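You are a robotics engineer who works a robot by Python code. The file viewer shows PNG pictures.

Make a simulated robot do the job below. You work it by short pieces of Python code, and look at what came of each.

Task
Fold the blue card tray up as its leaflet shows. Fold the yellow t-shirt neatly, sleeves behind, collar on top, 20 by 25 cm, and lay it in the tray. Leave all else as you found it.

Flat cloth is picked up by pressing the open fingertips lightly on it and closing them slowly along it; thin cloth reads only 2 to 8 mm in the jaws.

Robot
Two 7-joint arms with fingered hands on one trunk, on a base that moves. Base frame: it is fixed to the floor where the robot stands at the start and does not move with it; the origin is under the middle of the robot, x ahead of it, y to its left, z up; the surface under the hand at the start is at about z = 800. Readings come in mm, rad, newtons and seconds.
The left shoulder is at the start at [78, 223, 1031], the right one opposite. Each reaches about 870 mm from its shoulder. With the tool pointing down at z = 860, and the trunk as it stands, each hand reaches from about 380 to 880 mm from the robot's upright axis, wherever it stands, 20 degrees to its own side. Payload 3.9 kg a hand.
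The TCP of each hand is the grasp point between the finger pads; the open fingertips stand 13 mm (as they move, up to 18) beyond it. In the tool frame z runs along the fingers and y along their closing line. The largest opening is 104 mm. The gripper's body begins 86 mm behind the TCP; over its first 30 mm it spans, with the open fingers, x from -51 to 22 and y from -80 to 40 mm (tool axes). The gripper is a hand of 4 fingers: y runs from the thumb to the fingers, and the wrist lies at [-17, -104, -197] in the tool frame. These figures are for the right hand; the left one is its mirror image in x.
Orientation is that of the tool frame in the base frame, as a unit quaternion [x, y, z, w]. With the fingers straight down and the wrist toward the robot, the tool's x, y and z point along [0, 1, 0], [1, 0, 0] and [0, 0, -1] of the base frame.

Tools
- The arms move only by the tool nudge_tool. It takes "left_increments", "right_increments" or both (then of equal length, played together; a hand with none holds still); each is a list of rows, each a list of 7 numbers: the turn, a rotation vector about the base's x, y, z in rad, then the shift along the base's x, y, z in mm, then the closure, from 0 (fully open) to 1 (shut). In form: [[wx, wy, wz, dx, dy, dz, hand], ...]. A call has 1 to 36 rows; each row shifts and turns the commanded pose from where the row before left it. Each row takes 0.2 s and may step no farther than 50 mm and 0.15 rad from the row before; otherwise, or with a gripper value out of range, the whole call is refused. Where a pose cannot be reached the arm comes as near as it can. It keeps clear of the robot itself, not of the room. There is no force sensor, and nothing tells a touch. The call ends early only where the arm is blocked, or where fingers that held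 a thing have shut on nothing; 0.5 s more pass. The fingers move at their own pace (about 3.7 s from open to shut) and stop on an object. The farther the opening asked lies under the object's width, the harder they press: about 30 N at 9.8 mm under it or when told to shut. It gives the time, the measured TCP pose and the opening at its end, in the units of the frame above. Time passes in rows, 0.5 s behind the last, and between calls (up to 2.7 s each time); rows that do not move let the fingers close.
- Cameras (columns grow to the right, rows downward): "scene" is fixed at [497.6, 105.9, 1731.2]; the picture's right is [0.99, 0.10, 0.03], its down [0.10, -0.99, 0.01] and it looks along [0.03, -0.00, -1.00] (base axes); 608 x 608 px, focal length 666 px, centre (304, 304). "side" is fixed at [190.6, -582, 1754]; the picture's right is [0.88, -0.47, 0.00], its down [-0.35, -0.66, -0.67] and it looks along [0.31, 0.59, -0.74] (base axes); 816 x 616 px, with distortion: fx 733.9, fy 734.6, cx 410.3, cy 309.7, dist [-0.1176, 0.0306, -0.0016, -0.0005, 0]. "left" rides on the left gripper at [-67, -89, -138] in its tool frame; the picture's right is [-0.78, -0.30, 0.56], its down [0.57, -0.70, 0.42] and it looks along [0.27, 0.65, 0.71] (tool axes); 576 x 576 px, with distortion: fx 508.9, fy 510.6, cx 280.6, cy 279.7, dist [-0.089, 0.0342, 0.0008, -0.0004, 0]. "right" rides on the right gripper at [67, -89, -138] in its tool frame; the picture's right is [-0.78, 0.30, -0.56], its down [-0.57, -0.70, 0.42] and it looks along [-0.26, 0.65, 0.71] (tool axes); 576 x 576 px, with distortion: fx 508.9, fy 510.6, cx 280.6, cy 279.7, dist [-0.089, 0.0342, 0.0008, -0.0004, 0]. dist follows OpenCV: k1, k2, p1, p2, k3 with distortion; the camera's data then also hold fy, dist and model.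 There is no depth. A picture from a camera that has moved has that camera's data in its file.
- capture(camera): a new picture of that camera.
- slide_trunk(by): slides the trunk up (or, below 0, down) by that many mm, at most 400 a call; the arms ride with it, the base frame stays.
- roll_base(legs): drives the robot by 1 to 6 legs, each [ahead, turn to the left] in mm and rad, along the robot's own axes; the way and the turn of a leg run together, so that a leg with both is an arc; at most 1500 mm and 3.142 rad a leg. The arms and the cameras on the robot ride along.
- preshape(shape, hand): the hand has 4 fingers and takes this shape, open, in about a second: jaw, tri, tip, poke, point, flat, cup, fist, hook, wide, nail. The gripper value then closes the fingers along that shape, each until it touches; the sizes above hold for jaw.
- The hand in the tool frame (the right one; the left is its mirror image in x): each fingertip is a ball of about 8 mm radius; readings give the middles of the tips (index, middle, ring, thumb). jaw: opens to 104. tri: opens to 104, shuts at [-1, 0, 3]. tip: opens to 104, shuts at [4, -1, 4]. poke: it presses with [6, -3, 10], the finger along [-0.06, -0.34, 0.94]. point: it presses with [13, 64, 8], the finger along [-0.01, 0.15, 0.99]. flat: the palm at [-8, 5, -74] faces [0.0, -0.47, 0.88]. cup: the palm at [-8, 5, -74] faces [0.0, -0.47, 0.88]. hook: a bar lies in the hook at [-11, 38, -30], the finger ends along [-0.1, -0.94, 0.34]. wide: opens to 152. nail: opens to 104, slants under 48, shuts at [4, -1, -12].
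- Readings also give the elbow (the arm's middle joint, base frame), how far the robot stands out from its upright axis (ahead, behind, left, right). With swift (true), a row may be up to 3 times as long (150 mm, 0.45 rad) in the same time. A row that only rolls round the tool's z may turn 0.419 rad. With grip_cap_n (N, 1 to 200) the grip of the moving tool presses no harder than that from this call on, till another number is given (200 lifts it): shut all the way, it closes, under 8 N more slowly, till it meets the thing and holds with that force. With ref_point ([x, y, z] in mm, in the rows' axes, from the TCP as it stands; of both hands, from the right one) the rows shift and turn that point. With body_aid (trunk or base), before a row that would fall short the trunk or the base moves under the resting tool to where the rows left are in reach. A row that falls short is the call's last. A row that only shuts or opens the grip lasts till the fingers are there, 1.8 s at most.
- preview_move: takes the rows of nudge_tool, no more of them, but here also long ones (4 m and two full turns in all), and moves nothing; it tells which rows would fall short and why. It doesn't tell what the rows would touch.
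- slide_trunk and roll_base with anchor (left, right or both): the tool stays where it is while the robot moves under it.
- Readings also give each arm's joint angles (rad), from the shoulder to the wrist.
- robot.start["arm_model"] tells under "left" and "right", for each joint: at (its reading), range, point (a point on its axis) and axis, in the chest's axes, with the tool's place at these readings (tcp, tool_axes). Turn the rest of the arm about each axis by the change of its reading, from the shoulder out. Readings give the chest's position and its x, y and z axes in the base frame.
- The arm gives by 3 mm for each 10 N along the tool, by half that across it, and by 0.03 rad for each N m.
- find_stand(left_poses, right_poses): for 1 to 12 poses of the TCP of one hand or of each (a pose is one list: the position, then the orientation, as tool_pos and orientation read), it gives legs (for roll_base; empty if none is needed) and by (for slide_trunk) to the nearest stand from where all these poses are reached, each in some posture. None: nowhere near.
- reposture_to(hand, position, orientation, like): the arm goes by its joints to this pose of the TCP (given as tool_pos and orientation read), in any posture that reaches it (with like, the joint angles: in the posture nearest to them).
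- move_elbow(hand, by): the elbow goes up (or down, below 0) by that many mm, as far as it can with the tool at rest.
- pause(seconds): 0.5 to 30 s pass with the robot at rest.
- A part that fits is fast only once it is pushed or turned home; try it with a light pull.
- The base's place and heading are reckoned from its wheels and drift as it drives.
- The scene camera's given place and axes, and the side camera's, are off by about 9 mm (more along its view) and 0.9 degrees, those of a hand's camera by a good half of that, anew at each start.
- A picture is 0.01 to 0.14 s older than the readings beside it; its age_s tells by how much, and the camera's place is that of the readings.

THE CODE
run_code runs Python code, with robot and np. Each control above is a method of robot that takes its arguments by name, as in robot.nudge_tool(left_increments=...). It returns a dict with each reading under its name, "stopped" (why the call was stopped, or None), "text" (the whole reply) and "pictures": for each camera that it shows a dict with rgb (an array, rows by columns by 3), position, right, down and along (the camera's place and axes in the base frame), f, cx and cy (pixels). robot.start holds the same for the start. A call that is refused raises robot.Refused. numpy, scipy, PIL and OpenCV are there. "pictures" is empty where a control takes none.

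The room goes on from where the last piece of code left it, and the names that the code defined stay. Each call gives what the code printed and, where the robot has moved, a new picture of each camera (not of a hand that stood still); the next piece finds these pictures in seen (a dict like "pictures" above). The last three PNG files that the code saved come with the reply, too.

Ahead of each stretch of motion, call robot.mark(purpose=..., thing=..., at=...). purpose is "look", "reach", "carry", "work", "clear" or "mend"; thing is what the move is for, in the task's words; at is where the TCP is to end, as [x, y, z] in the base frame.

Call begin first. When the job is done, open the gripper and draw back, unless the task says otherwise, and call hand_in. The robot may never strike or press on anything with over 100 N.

Request:
begin()

```text
The code runs in /workdir/runs/start0.
clock: 0.0
left_tool_pos: [517.5, 362.1, 993.4]
left_orientation: [0.706, 0.708, -0.003, -0.002]
left_opening: 103.9
left_shape: jaw
left_fingertips: [[-11.8, 59.2, 2.9], [10.4, 60.2, 4.6], [35.2, 60.2, -0.3], [0.4, -59.6, 1.5]]
left_joint angles: [0.379, 1.267, 0.195, 2.15, 1.234, -1.679, 0.593]
left_elbow: [164.2, 494.0, 972.0]
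right_tool_pos: [613.0, -82.6, 890.1]
right_orientation: [0.706, 0.708, -0.003, 0.0]
right_opening: 103.7
right_shape: jaw
right_fingertips: [[11.9, 59.7, 3.5], [-11.4, 59.9, 3.7], [-35.0, 58.7, -0.3], [0.3, -59.3, 1.7]]
right_joint angles: [1.004, 0.773, -0.787, 1.943, 0.74, -1.628, 1.091]
right_elbow: [323.9, -365.1, 951.9]
trunk travel left (down, up): [-483.0, 457.0]
robot x, y, heading: [-3.2, 0.5, 0.0]
stands out: [690.0, 240.0, 570.0, 440.0]
chest position: [0.1, 0.2, 1030.1]
chest axes: [[1.0, 0.0, -0.0002], [0.0, 1.0, -0.0001], [0.0002, 0.0001, 1.0]]
at 0 s; pictures: scene, right, left, side
```

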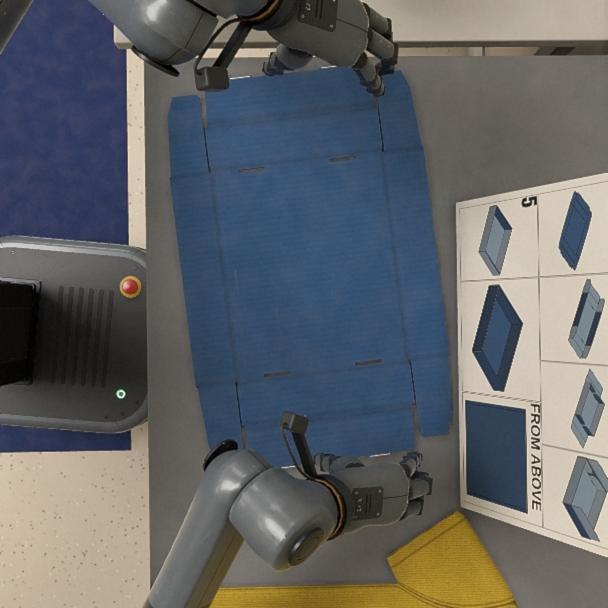

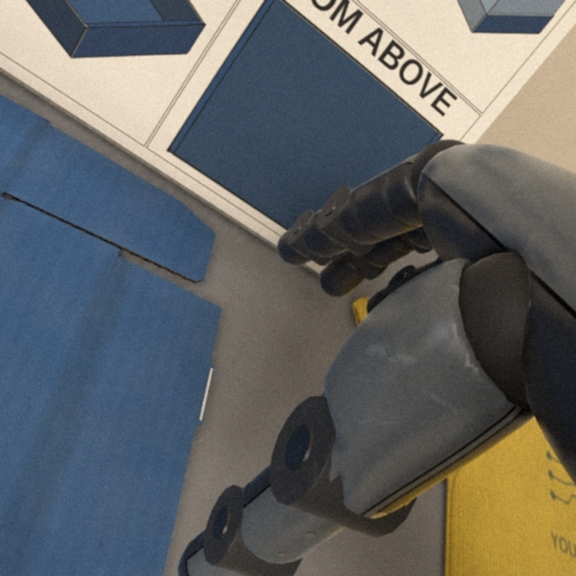

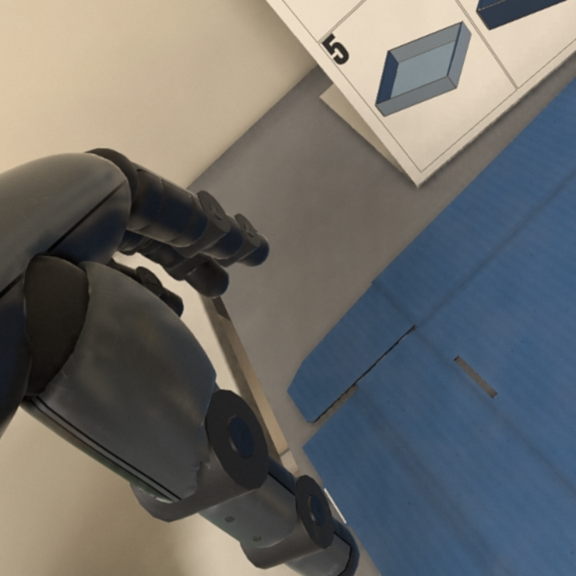

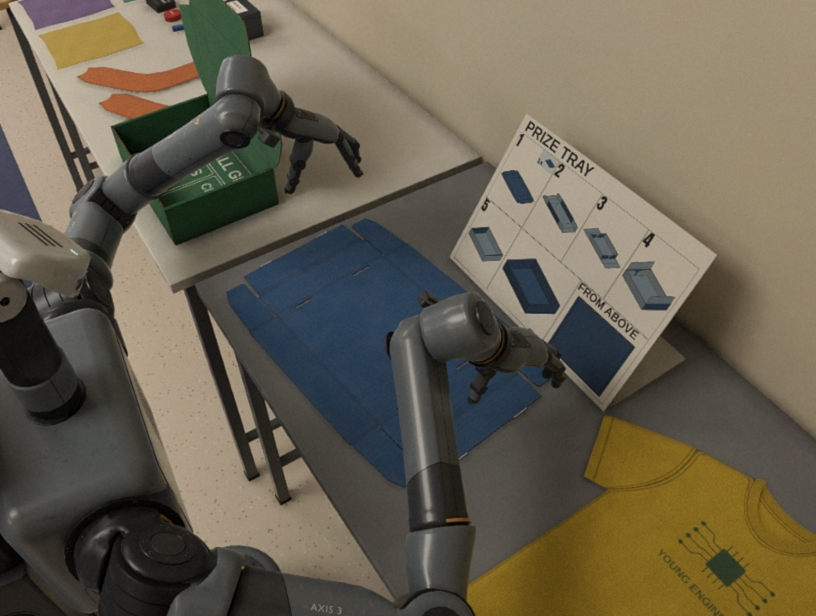

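```python
from PIL import Image
import cv2, json
print(robot.start.keys())
print(robot.start['text'])
P=robot.start['pictures']
for k,v in P.items():
    print(k,{a:(b if a!='rgb' else b.shape) for a,b in v.items()})
def crop(img,x0,y0,x1,y1,s,name,rot=0):
    c=img[y0:y1,x0:x1]
    c=cv2.resize(c,None,fx=s,fy=s,interpolation=cv2.INTER_CUBIC)
    if rot: c=np.rot90(c,rot)
    Image.fromarray(c).save(name)
crop(P['side']['rgb'],440,100,730,420,4,'a.png')
crop(P['scene']['rgb'],445,165,608,565,4,'b.png',1)
crop(P['scene']['rgb'],140,40,480,500,2.5,'c.png')
print(robot.start['arm_model'])
```

```text
dict_keys(['stopped', 'text', 'clock', 'left_tool_pos', 'left_orientation', 'left_opening', 'left_shape', 'left_fingertips', 'left_joint angles', 'left_elbow', 'right_tool_pos', 'right_orientation', 'right_opening', 'right_shape', 'right_fingertips', 'right_joint angles', 'right_elbow', 'trunk travel left (down, up)', 'robot x, y, heading', 'stands out', 'chest position', 'chest axes', 'pictures', 'arm_model'])
clock: 0.0
left_tool_pos: [517.5, 362.1, 993.4]
left_orientation: [0.706, 0.708, -0.003, -0.002]
left_opening: 103.9
left_shape: jaw
left_fingertips: [[-11.8, 59.2, 2.9], [10.4, 60.2, 4.6], [35.2, 60.2, -0.3], [0.4, -59.6, 1.5]]
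left_joint angles: [0.379, 1.267, 0.195, 2.15, 1.234, -1.679, 0.593]
left_elbow: [164.2, 494.0, 972.0]
right_tool_pos: [613.0, -82.6, 890.1]
right_orientation: [0.706, 0.708, -0.003, 0.0]
right_opening: 103.7
right_shape: jaw
right_fingertips: [[11.9, 59.7, 3.5], [-11.4, 59.9, 3.7], [-35.0, 58.7, -0.3], [0.3, -59.3, 1.7]]
right_joint angles: [1.004, 0.773, -0.787, 1.943, 0.74, -1.628, 1.091]
right_elbow: [323.9, -365.1, 951.9]
trunk travel left (down, up): [-483.0, 457.0]
robot x, y, heading: [-3.2, 0.5, 0.0]
stands out: [690.0, 240.0, 570.0, 440.0]
chest position: [0.1, 0.2, 1030.1]
chest axes: [[1.0, 0.0, -0.0002], [0.0, 1.0, -0.0001], [0.0002, 0.0001, 1.0]]
scene {'position': array([ 497.6,  105.9, 1731.2]), 'right': array([0.9947, 0.0999, 0.0256]), 'down': array([ 0.0998, -0.995 ,  0.0072]), 'along': array([ 0.0261, -0.0046, -0.9996]), 'f': 665.9, 'cx': 304.0, 'cy': 304.0, 'age_s': 0.05, 'rgb': (608, 608, 3)}
right {'position': array([ 524. ,  -14.7, 1028. ]), 'right': array([ 0.3005, -0.7748,  0.5563]), 'down': array([-0.7038, -0.5737, -0.4189]), 'along': array([ 0.6437, -0.2656, -0.7176]), 'f': 508.9, 'cx': 280.6, 'cy': 279.7, 'fy': 510.6, 'dist': array([-0.089 ,  0.0342,  0.0008, -0.0004,  0.    ]), 'model': 'radial', 'age_s': 0.046, 'rgb': (576, 576, 3)}
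left {'position': array([ 429.3,  294.6, 1132.1]), 'right': array([-0.2999, -0.7765, -0.5541]), 'down': array([-0.7059,  0.5713, -0.4187]), 'along': array([ 0.6417,  0.2657, -0.7195]), 'f': 508.9, 'cx': 280.6, 'cy': 279.7, 'fy': 510.6, 'dist': array([-0.089 ,  0.0342,  0.0008, -0.0004,  0.    ]), 'model': 'radial', 'age_s': 0.026, 'rgb': (576, 576, 3)}
side {'position': array([ 190.6, -582. , 1754. ]), 'right': array([ 0.8842, -0.4671,  0.    ]), 'down': array([-0.3466, -0.6562, -0.6703]), 'along': array([ 0.3131,  0.5927, -0.7421]), 'f': 733.9, 'cx': 410.3, 'cy': 309.7, 'fy': 734.6, 'dist': array([-0.1176,  0.0306, -0.0016, -0.0005,  0.    ]), 'model': 'radial', 'age_s': 0.049, 'rgb': (616, 816, 3)}
{'left': {'at': [0.37874, 1.26711, 0.19478, 2.1499, 1.23325, -1.67866, 0.59359], 'range': [[-1.15192, 2.96706], [-0.40143, 2.56563], [-2.56563, 2.56563], [0.03491, 2.51327], [-2.86234, 2.86234], [-2.00713, 2.00713], [-3.00197, 3.00197]], 'point': [[69.8, 153.4, 0.1], [77.4, 222.5, 1.5], [95.6, 304.3, -21.1], [163.5, 493.7, -58.3], [248.0, 455.9, 6.7], [414.3, 378.6, 161.2], [447.0, 378.6, 117.0]], 'axis': [[0.0001, -0.9553, -0.2956], [0.9291, -0.1093, 0.3534], [-0.2099, -0.9424, 0.2605], [0.4786, -0.3314, -0.8131], [-0.5987, 0.5542, -0.5783], [-0.4475, -0.8302, -0.3324], [-0.596, -0.0002, 0.803]], 'slides': [False, False, False, False, False, False, False], 'tcp': [517.3, 361.8, -36.1], 'tool_axes': [[-0.002, 1.0, -0.0012], [1.0, 0.002, -0.0072], [-0.0072, -0.0012, -1.0]]}, 'right': {'at': [1.00409, 0.77283, -0.78714, 1.9422, 0.74019, -1.62857, 1.09101], 'range': [[-1.15192, 2.96706], [-0.40143, 2.56563], [-2.56563, 2.56563], [0.03491, 2.51327], [-2.86234, 2.86234], [-2.00713, 2.00713], [-3.00197, 3.00197]], 'point': [[69.8, -153.6, 0.1], [87.2, -220.3, 9.2], [152.3, -270.3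, -18.8], [323.8, -365.3, -77.5], [388.1, -276.7, -49.2], [509.3, -99.5, 57.5], [542.2, -99.6, 13.4]], 'axis': [[-0.0001, -0.9554, 0.2954], [-0.5367, -0.2493, -0.8061], [0.7512, -0.5763, -0.3219], [0.1089, -0.3728, 0.9215], [0.3341, 0.8868, 0.3193], [0.7118, -0.4594, 0.5313], [0.5976, -0.0014, -0.8018]], 'slides': [False, False, False, False, False, False, False], 'tcp': [612.7, -83.1, -139.7], 'tool_axes': [[-0.0011, 1.0, -0.0026], [1.0, 0.001, -0.0053], [-0.0053, -0.0026, -1.0]]}}
at 0 s; pictures: a.png, b.png, c.png
```

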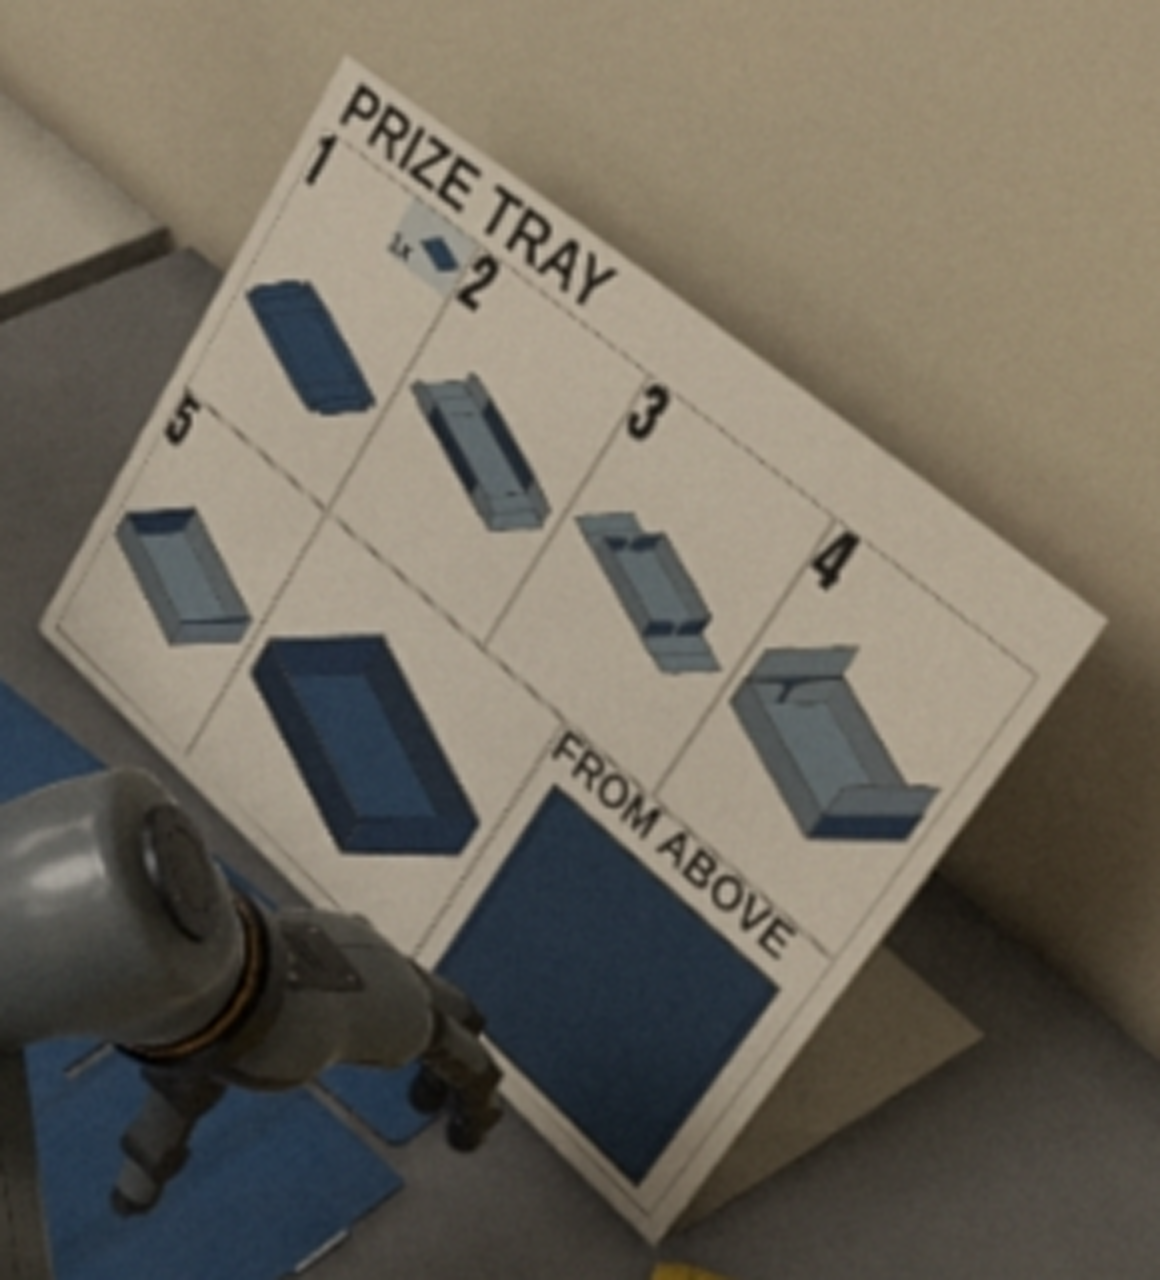

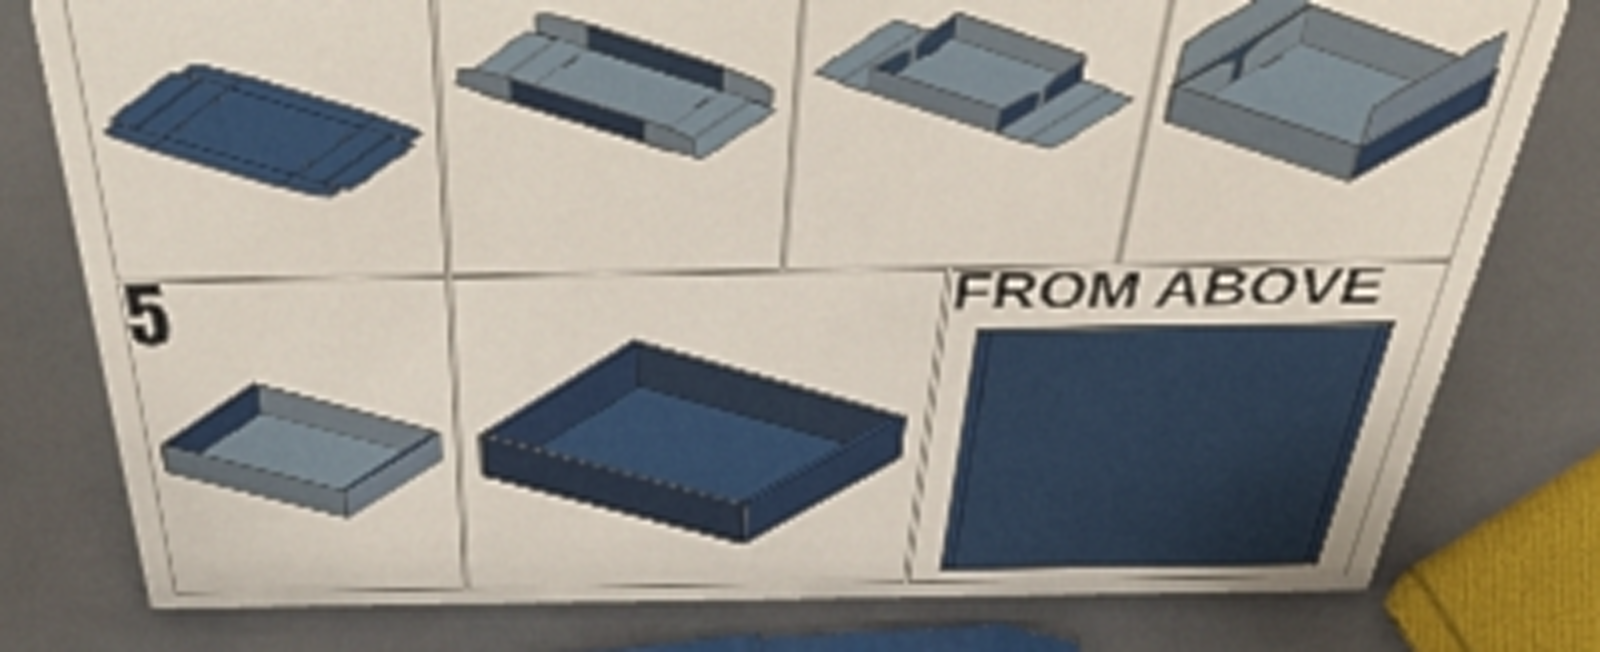

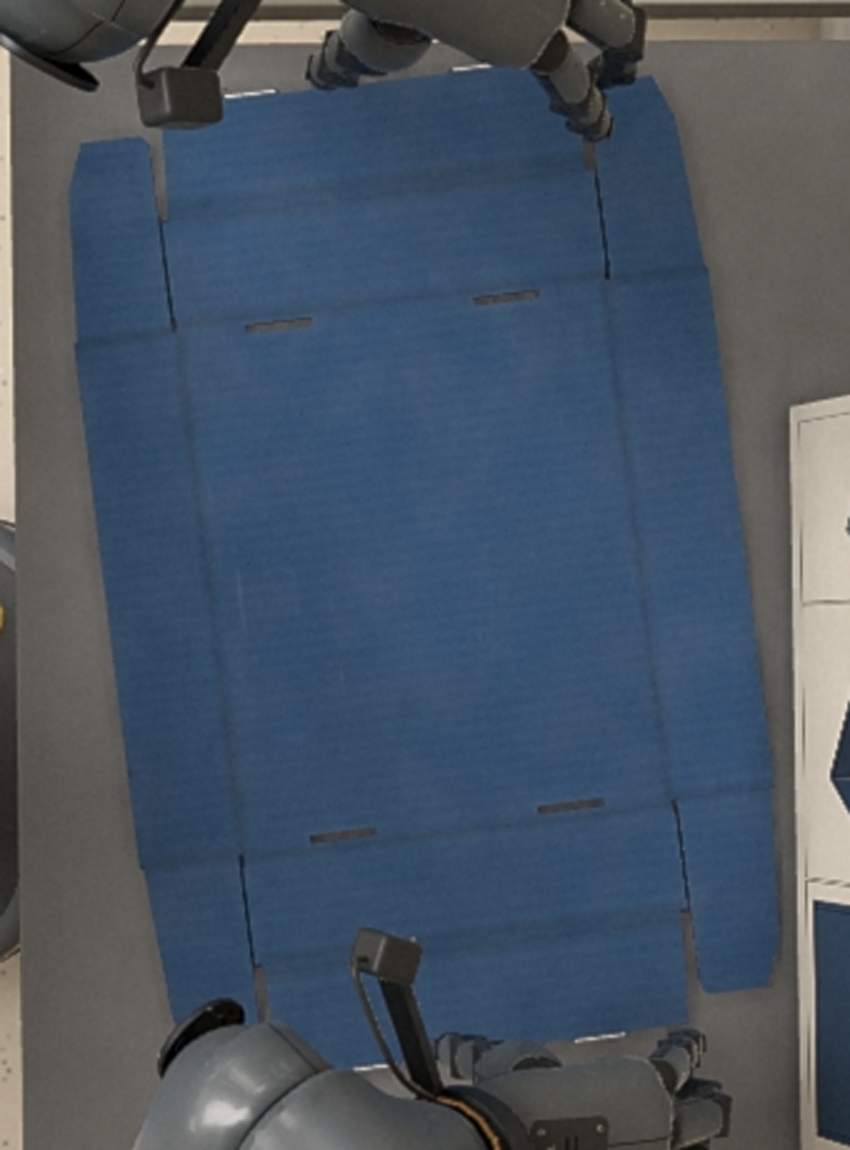

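```python
from scipy.spatial.transform import Rotation as Rot
from PIL import ImageDraw
def camK(c):
    K=np.array([[c['f'],0,c['cx']],[0,c.get('fy',c['f']),c['cy']],[0,0,1.]])
    d=np.array(c.get('dist',np.zeros(5)),float)
    R=np.array([c['right'],c['down'],c['along']],float)
    u,s,vt=np.linalg.svd(R); R=u@vt
    return K,d,R,np.array(c['position'],float)
def proj(c,X):
    K,d,R,p=camK(c); X=np.asarray(X,float); sh=X.shape[:-1]
    Y=(X.reshape(-1,3)-p)@R.T
    x=Y[:,0]/Y[:,2]; y=Y[:,1]/Y[:,2]; r2=x*x+y*y
    k=1+d[0]*r2+d[1]*r2*r2+d[4]*r2**3
    xd=x*k+2*d[2]*x*y+d[3]*(r2+2*x*x); yd=y*k+d[2]*(r2+2*y*y)+2*d[3]*x*y
    o=np.stack([K[0,0]*xd+K[0,2],K[1,1]*yd+K[1,2]],-1)
    o[Y[:,2]<=1]=-1e4
    return o.reshape(sh+(2,))
def ray(c,uv):
    K,d,R,p=camK(c)
    n=cv2.undistortPoints(np.array(uv,float).reshape(-1,1,2),K,d).reshape(-1,2)
    v=np.c_[n,np.ones(len(n))]@R
    return p,v/np.linalg.norm(v,axis=1)[:,None]
def onz(c,uv,z):
    p,v=ray(c,uv); t=(z-p[2])/v[:,2]
    return p+v*t[:,None]
def tri(obs):
    A=np.zeros((3,3));b=np.zeros(3);L=[]
    for c,uv in obs:
        p,v=ray(c,[uv]);v=v[0];M=np.eye(3)-np.outer(v,v);A+=M;b+=M@p;L.append((M,p))
    x=np.linalg.solve(A,b)
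    return x,[round(float(np.linalg.norm(M@(x-p))),1) for M,p in L]
def ortho(c,x0,x1,y0,y1,z,s,name,grid=50):
    # image: up = +x, left = +y
    ys=np.arange(y1,y0,-1/s); xs=np.arange(x1,x0,-1/s)
    Y,X=np.meshgrid(ys,xs)
    uv=proj(c,np.stack([X,Y,np.full_like(X,z)],-1)).astype(np.float32)
    im=cv2.remap(c['rgb'],uv[...,0],uv[...,1],cv2.INTER_CUBIC)
    I=Image.fromarray(im);D=ImageDraw.Draw(I)
    if grid:
        for x in range(int(np.ceil(x0/grid)*grid),int(x1),grid):
            D.line([(0,(x1-x)*s),(14,(x1-x)*s)],fill=(255,0,0));D.text((16,(x1-x)*s-5),str(x),fill=(255,0,0))
            for y in range(int(np.ceil(y0/grid)*grid),int(y1),grid):
                D.ellipse([(y1-y)*s-1,(x1-x)*s-1,(y1-y)*s+1,(x1-x)*s+1],fill=(255,0,0))
        for y in range(int(np.ceil(y0/grid)*grid),int(y1),grid):
            D.line([((y1-y)*s,0),((y1-y)*s,14)],fill=(255,0,0));D.text(((y1-y)*s-8,16),str(y),fill=(255,0,0))
    if name: I.save(name)
    return im
ortho(P['scene'],280,850,-250,500,802,2,'a.png')
ortho(P['side'],200,1000,-950,550,802,1,'b.png')
crop(P['side']['rgb'],210,200,580,500,4,'c.png')
```

```text
at 0 s; pictures: a.png, b.png, c.png
```

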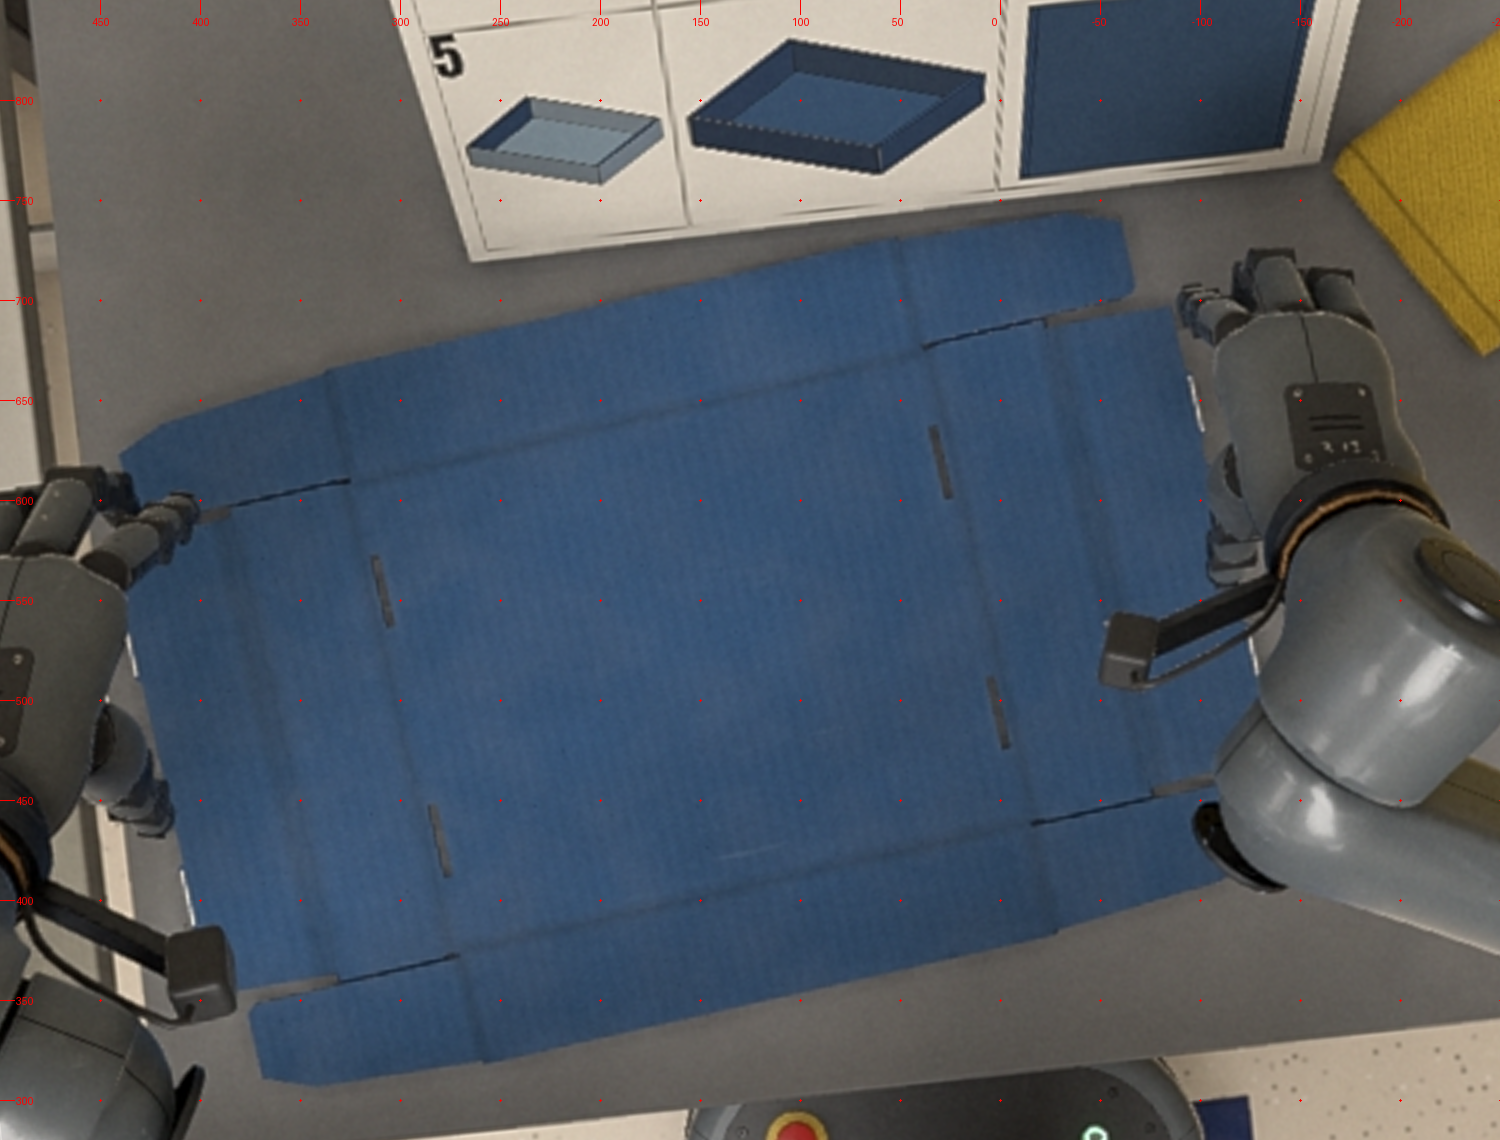

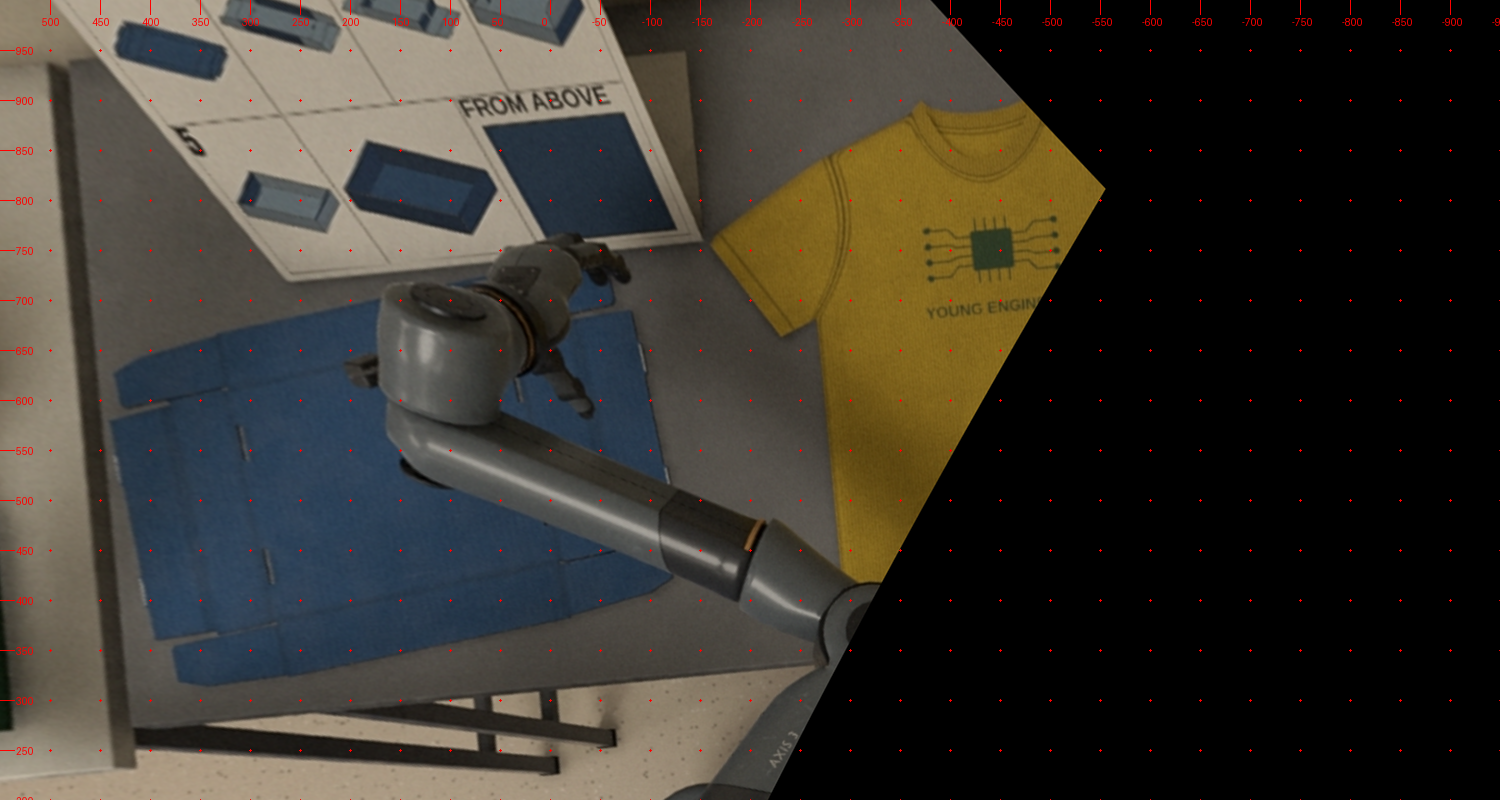

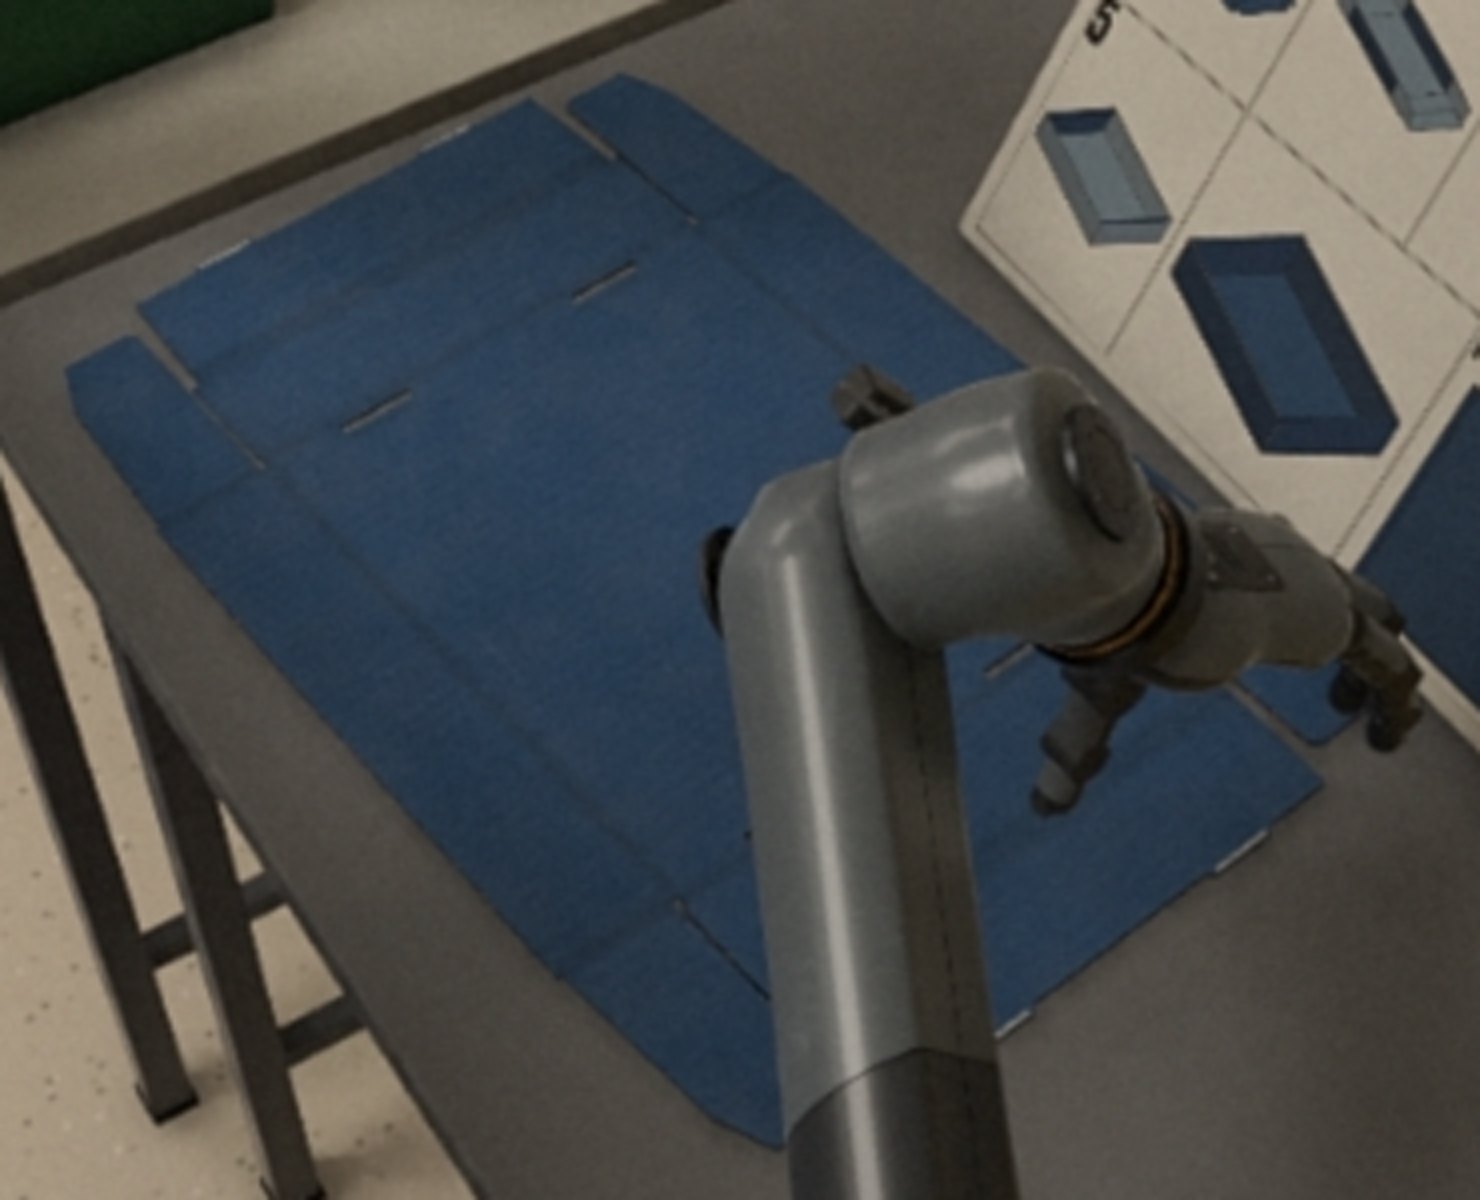

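```python
def avgcap(cam,n=6):
    acc=None
    for i in range(n):
        r=robot.capture(camera=cam); c=r['pictures'][cam]
        acc=c['rgb'].astype(float) if acc is None else acc+c['rgb']
    c=dict(c); c['rgb']=np.clip(acc/n+0.5,0,255).astype(np.uint8); return c
A0={k:avgcap(k) for k in ['scene','side','left','right']}
def enh(img,g=0.75):
    return (255*(img/255.)**g).astype(np.uint8)
crop(enh(A0['right']['rgb']),0,60,300,576,2.6,'a.png')
crop(enh(A0['left']['rgb']),260,60,576,576,2.6,'b.png')
crop(enh(A0['side']['rgb']),215,205,435,345,7,'c.png')
print(robot.capture(camera='scene')['clock'])
```

```text
Traceback (most recent call last):
  File "code3", line 14, in <module>
    print(robot.capture(camera='scene')['clock'])
          ~~~~~~~~~~~~~~~~~~~~~~~~~~~~~^^^^^^^^^
KeyError: 'clock'
at 0 s; pictures: a.png, b.png, c.png
```

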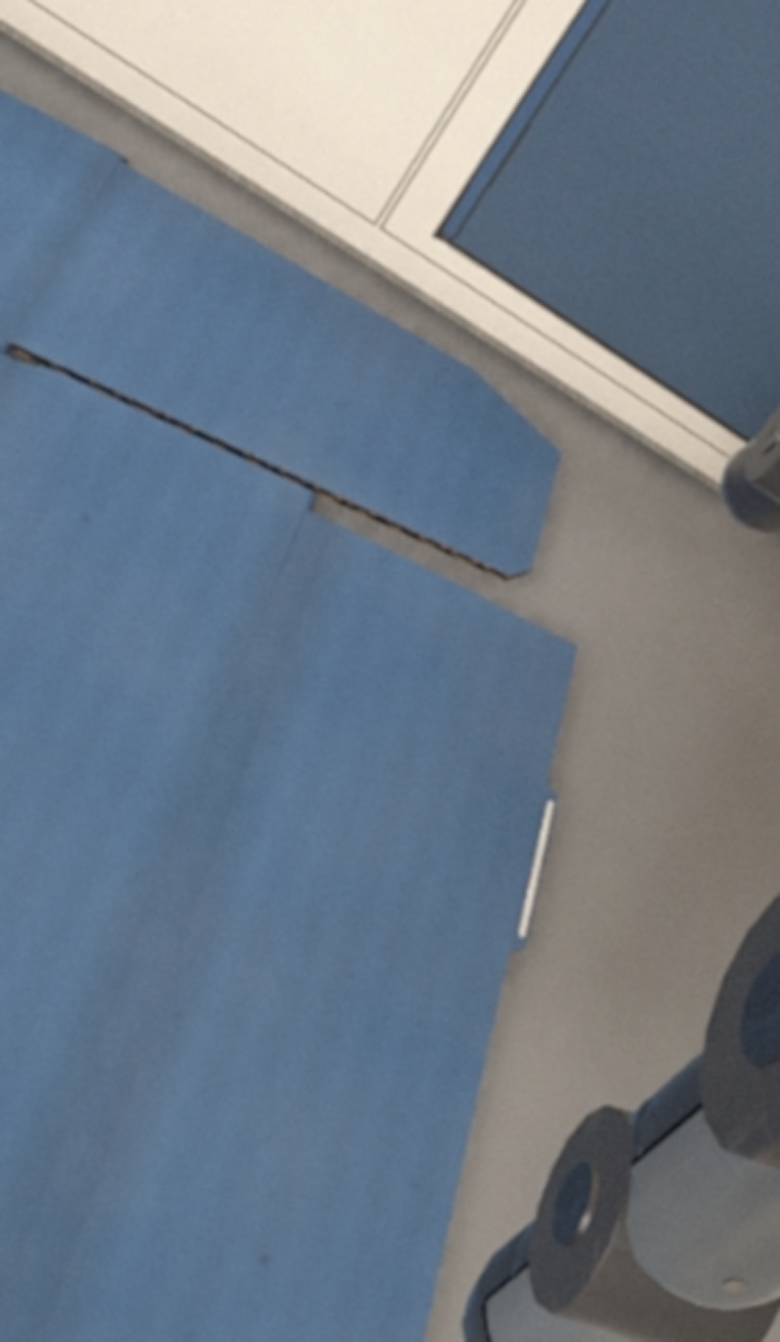

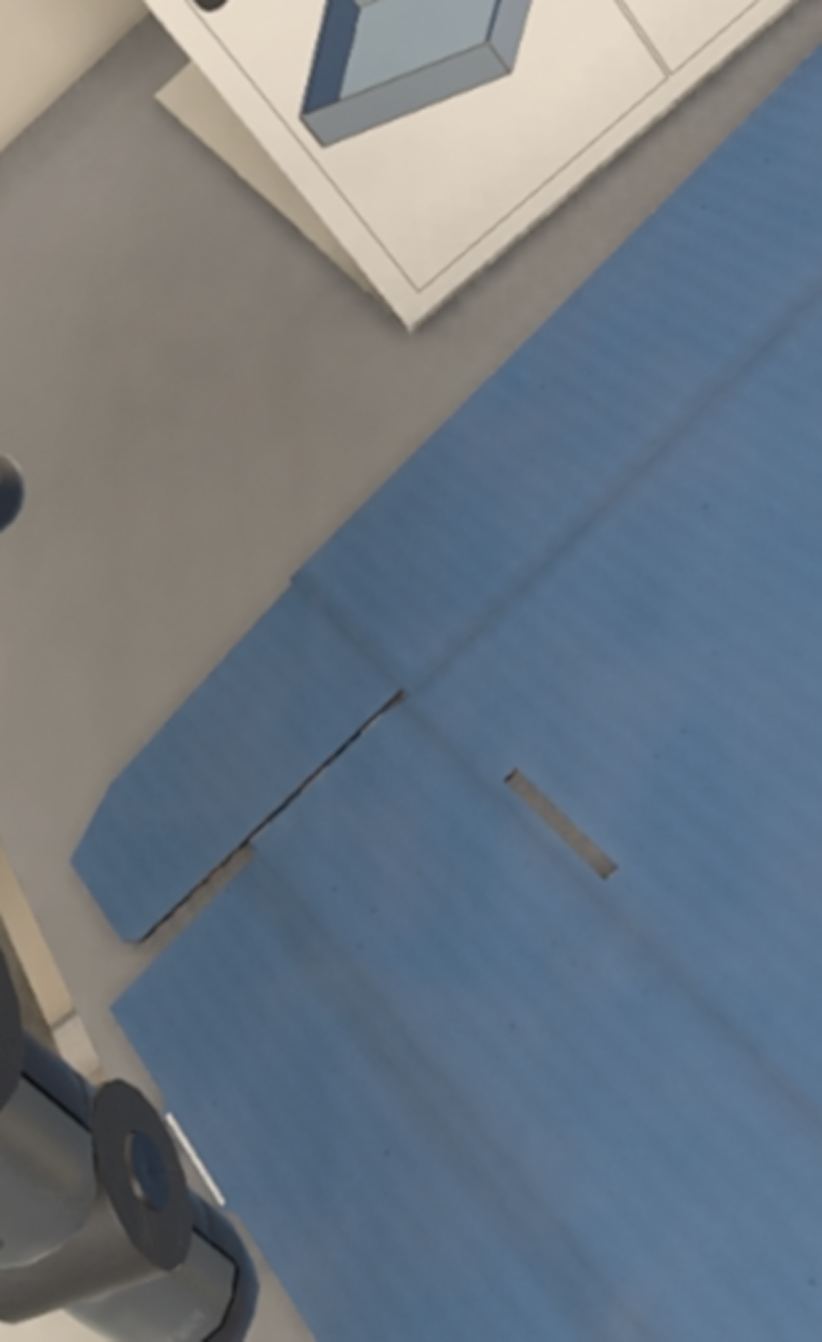

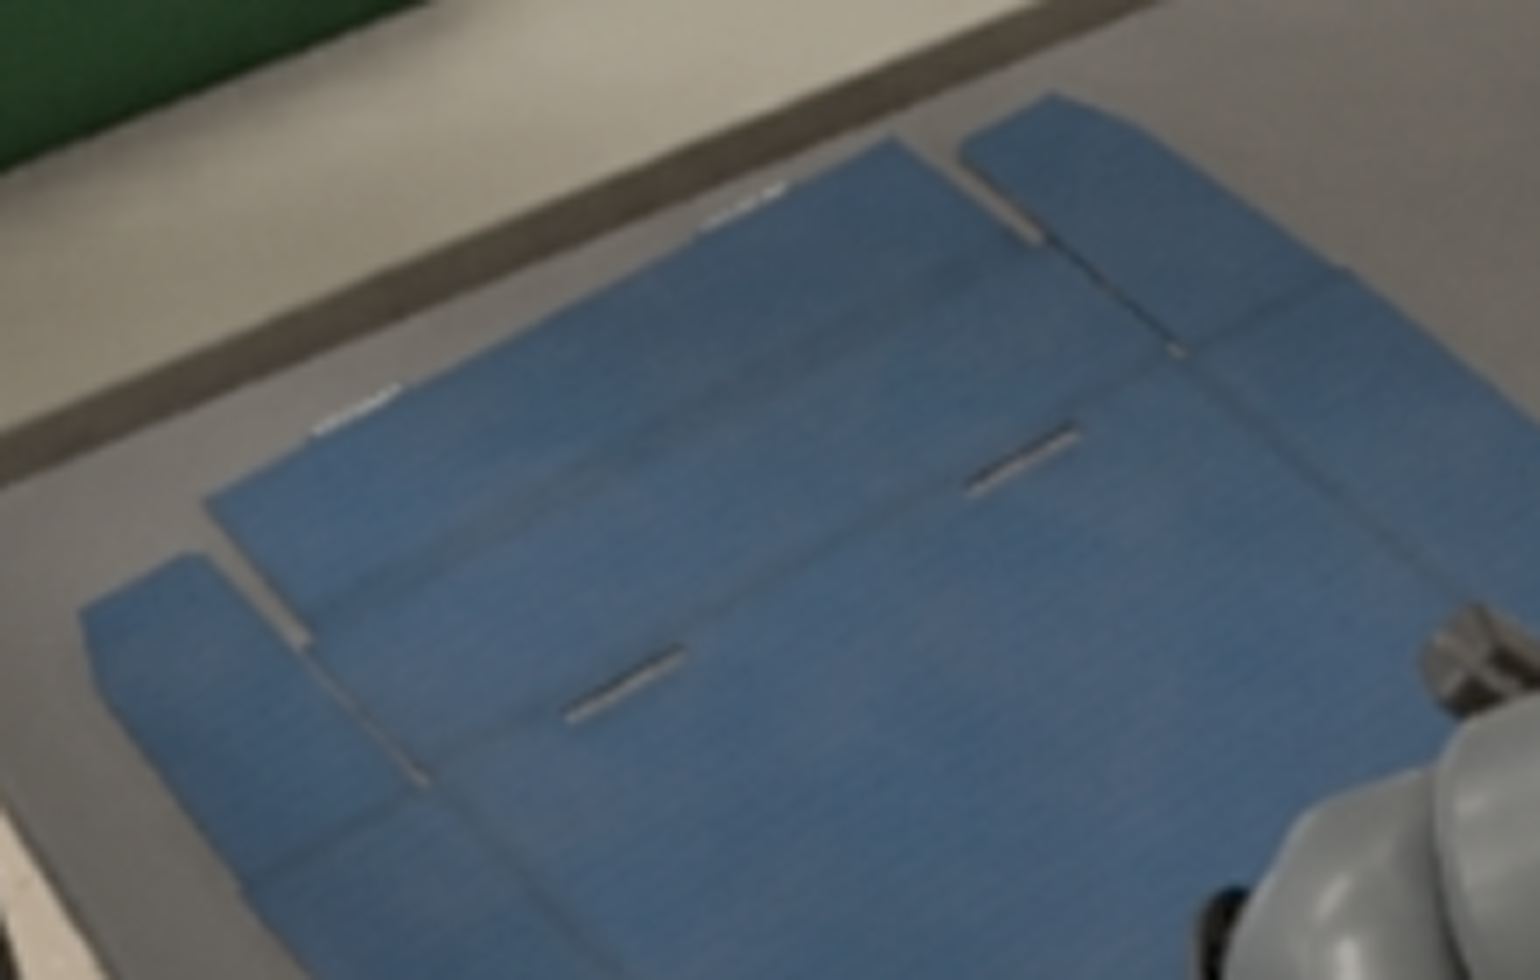

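```python
crop(enh(A0['scene']['rgb']),160,50,440,200,5,'a.png')
crop(enh(A0['scene']['rgb']),185,335,475,485,5,'b.png')
crop(enh(A0['side']['rgb']),335,350,625,500,5,'c.png')
```

```text
at 0 s; pictures: a.png, b.png, c.png
```

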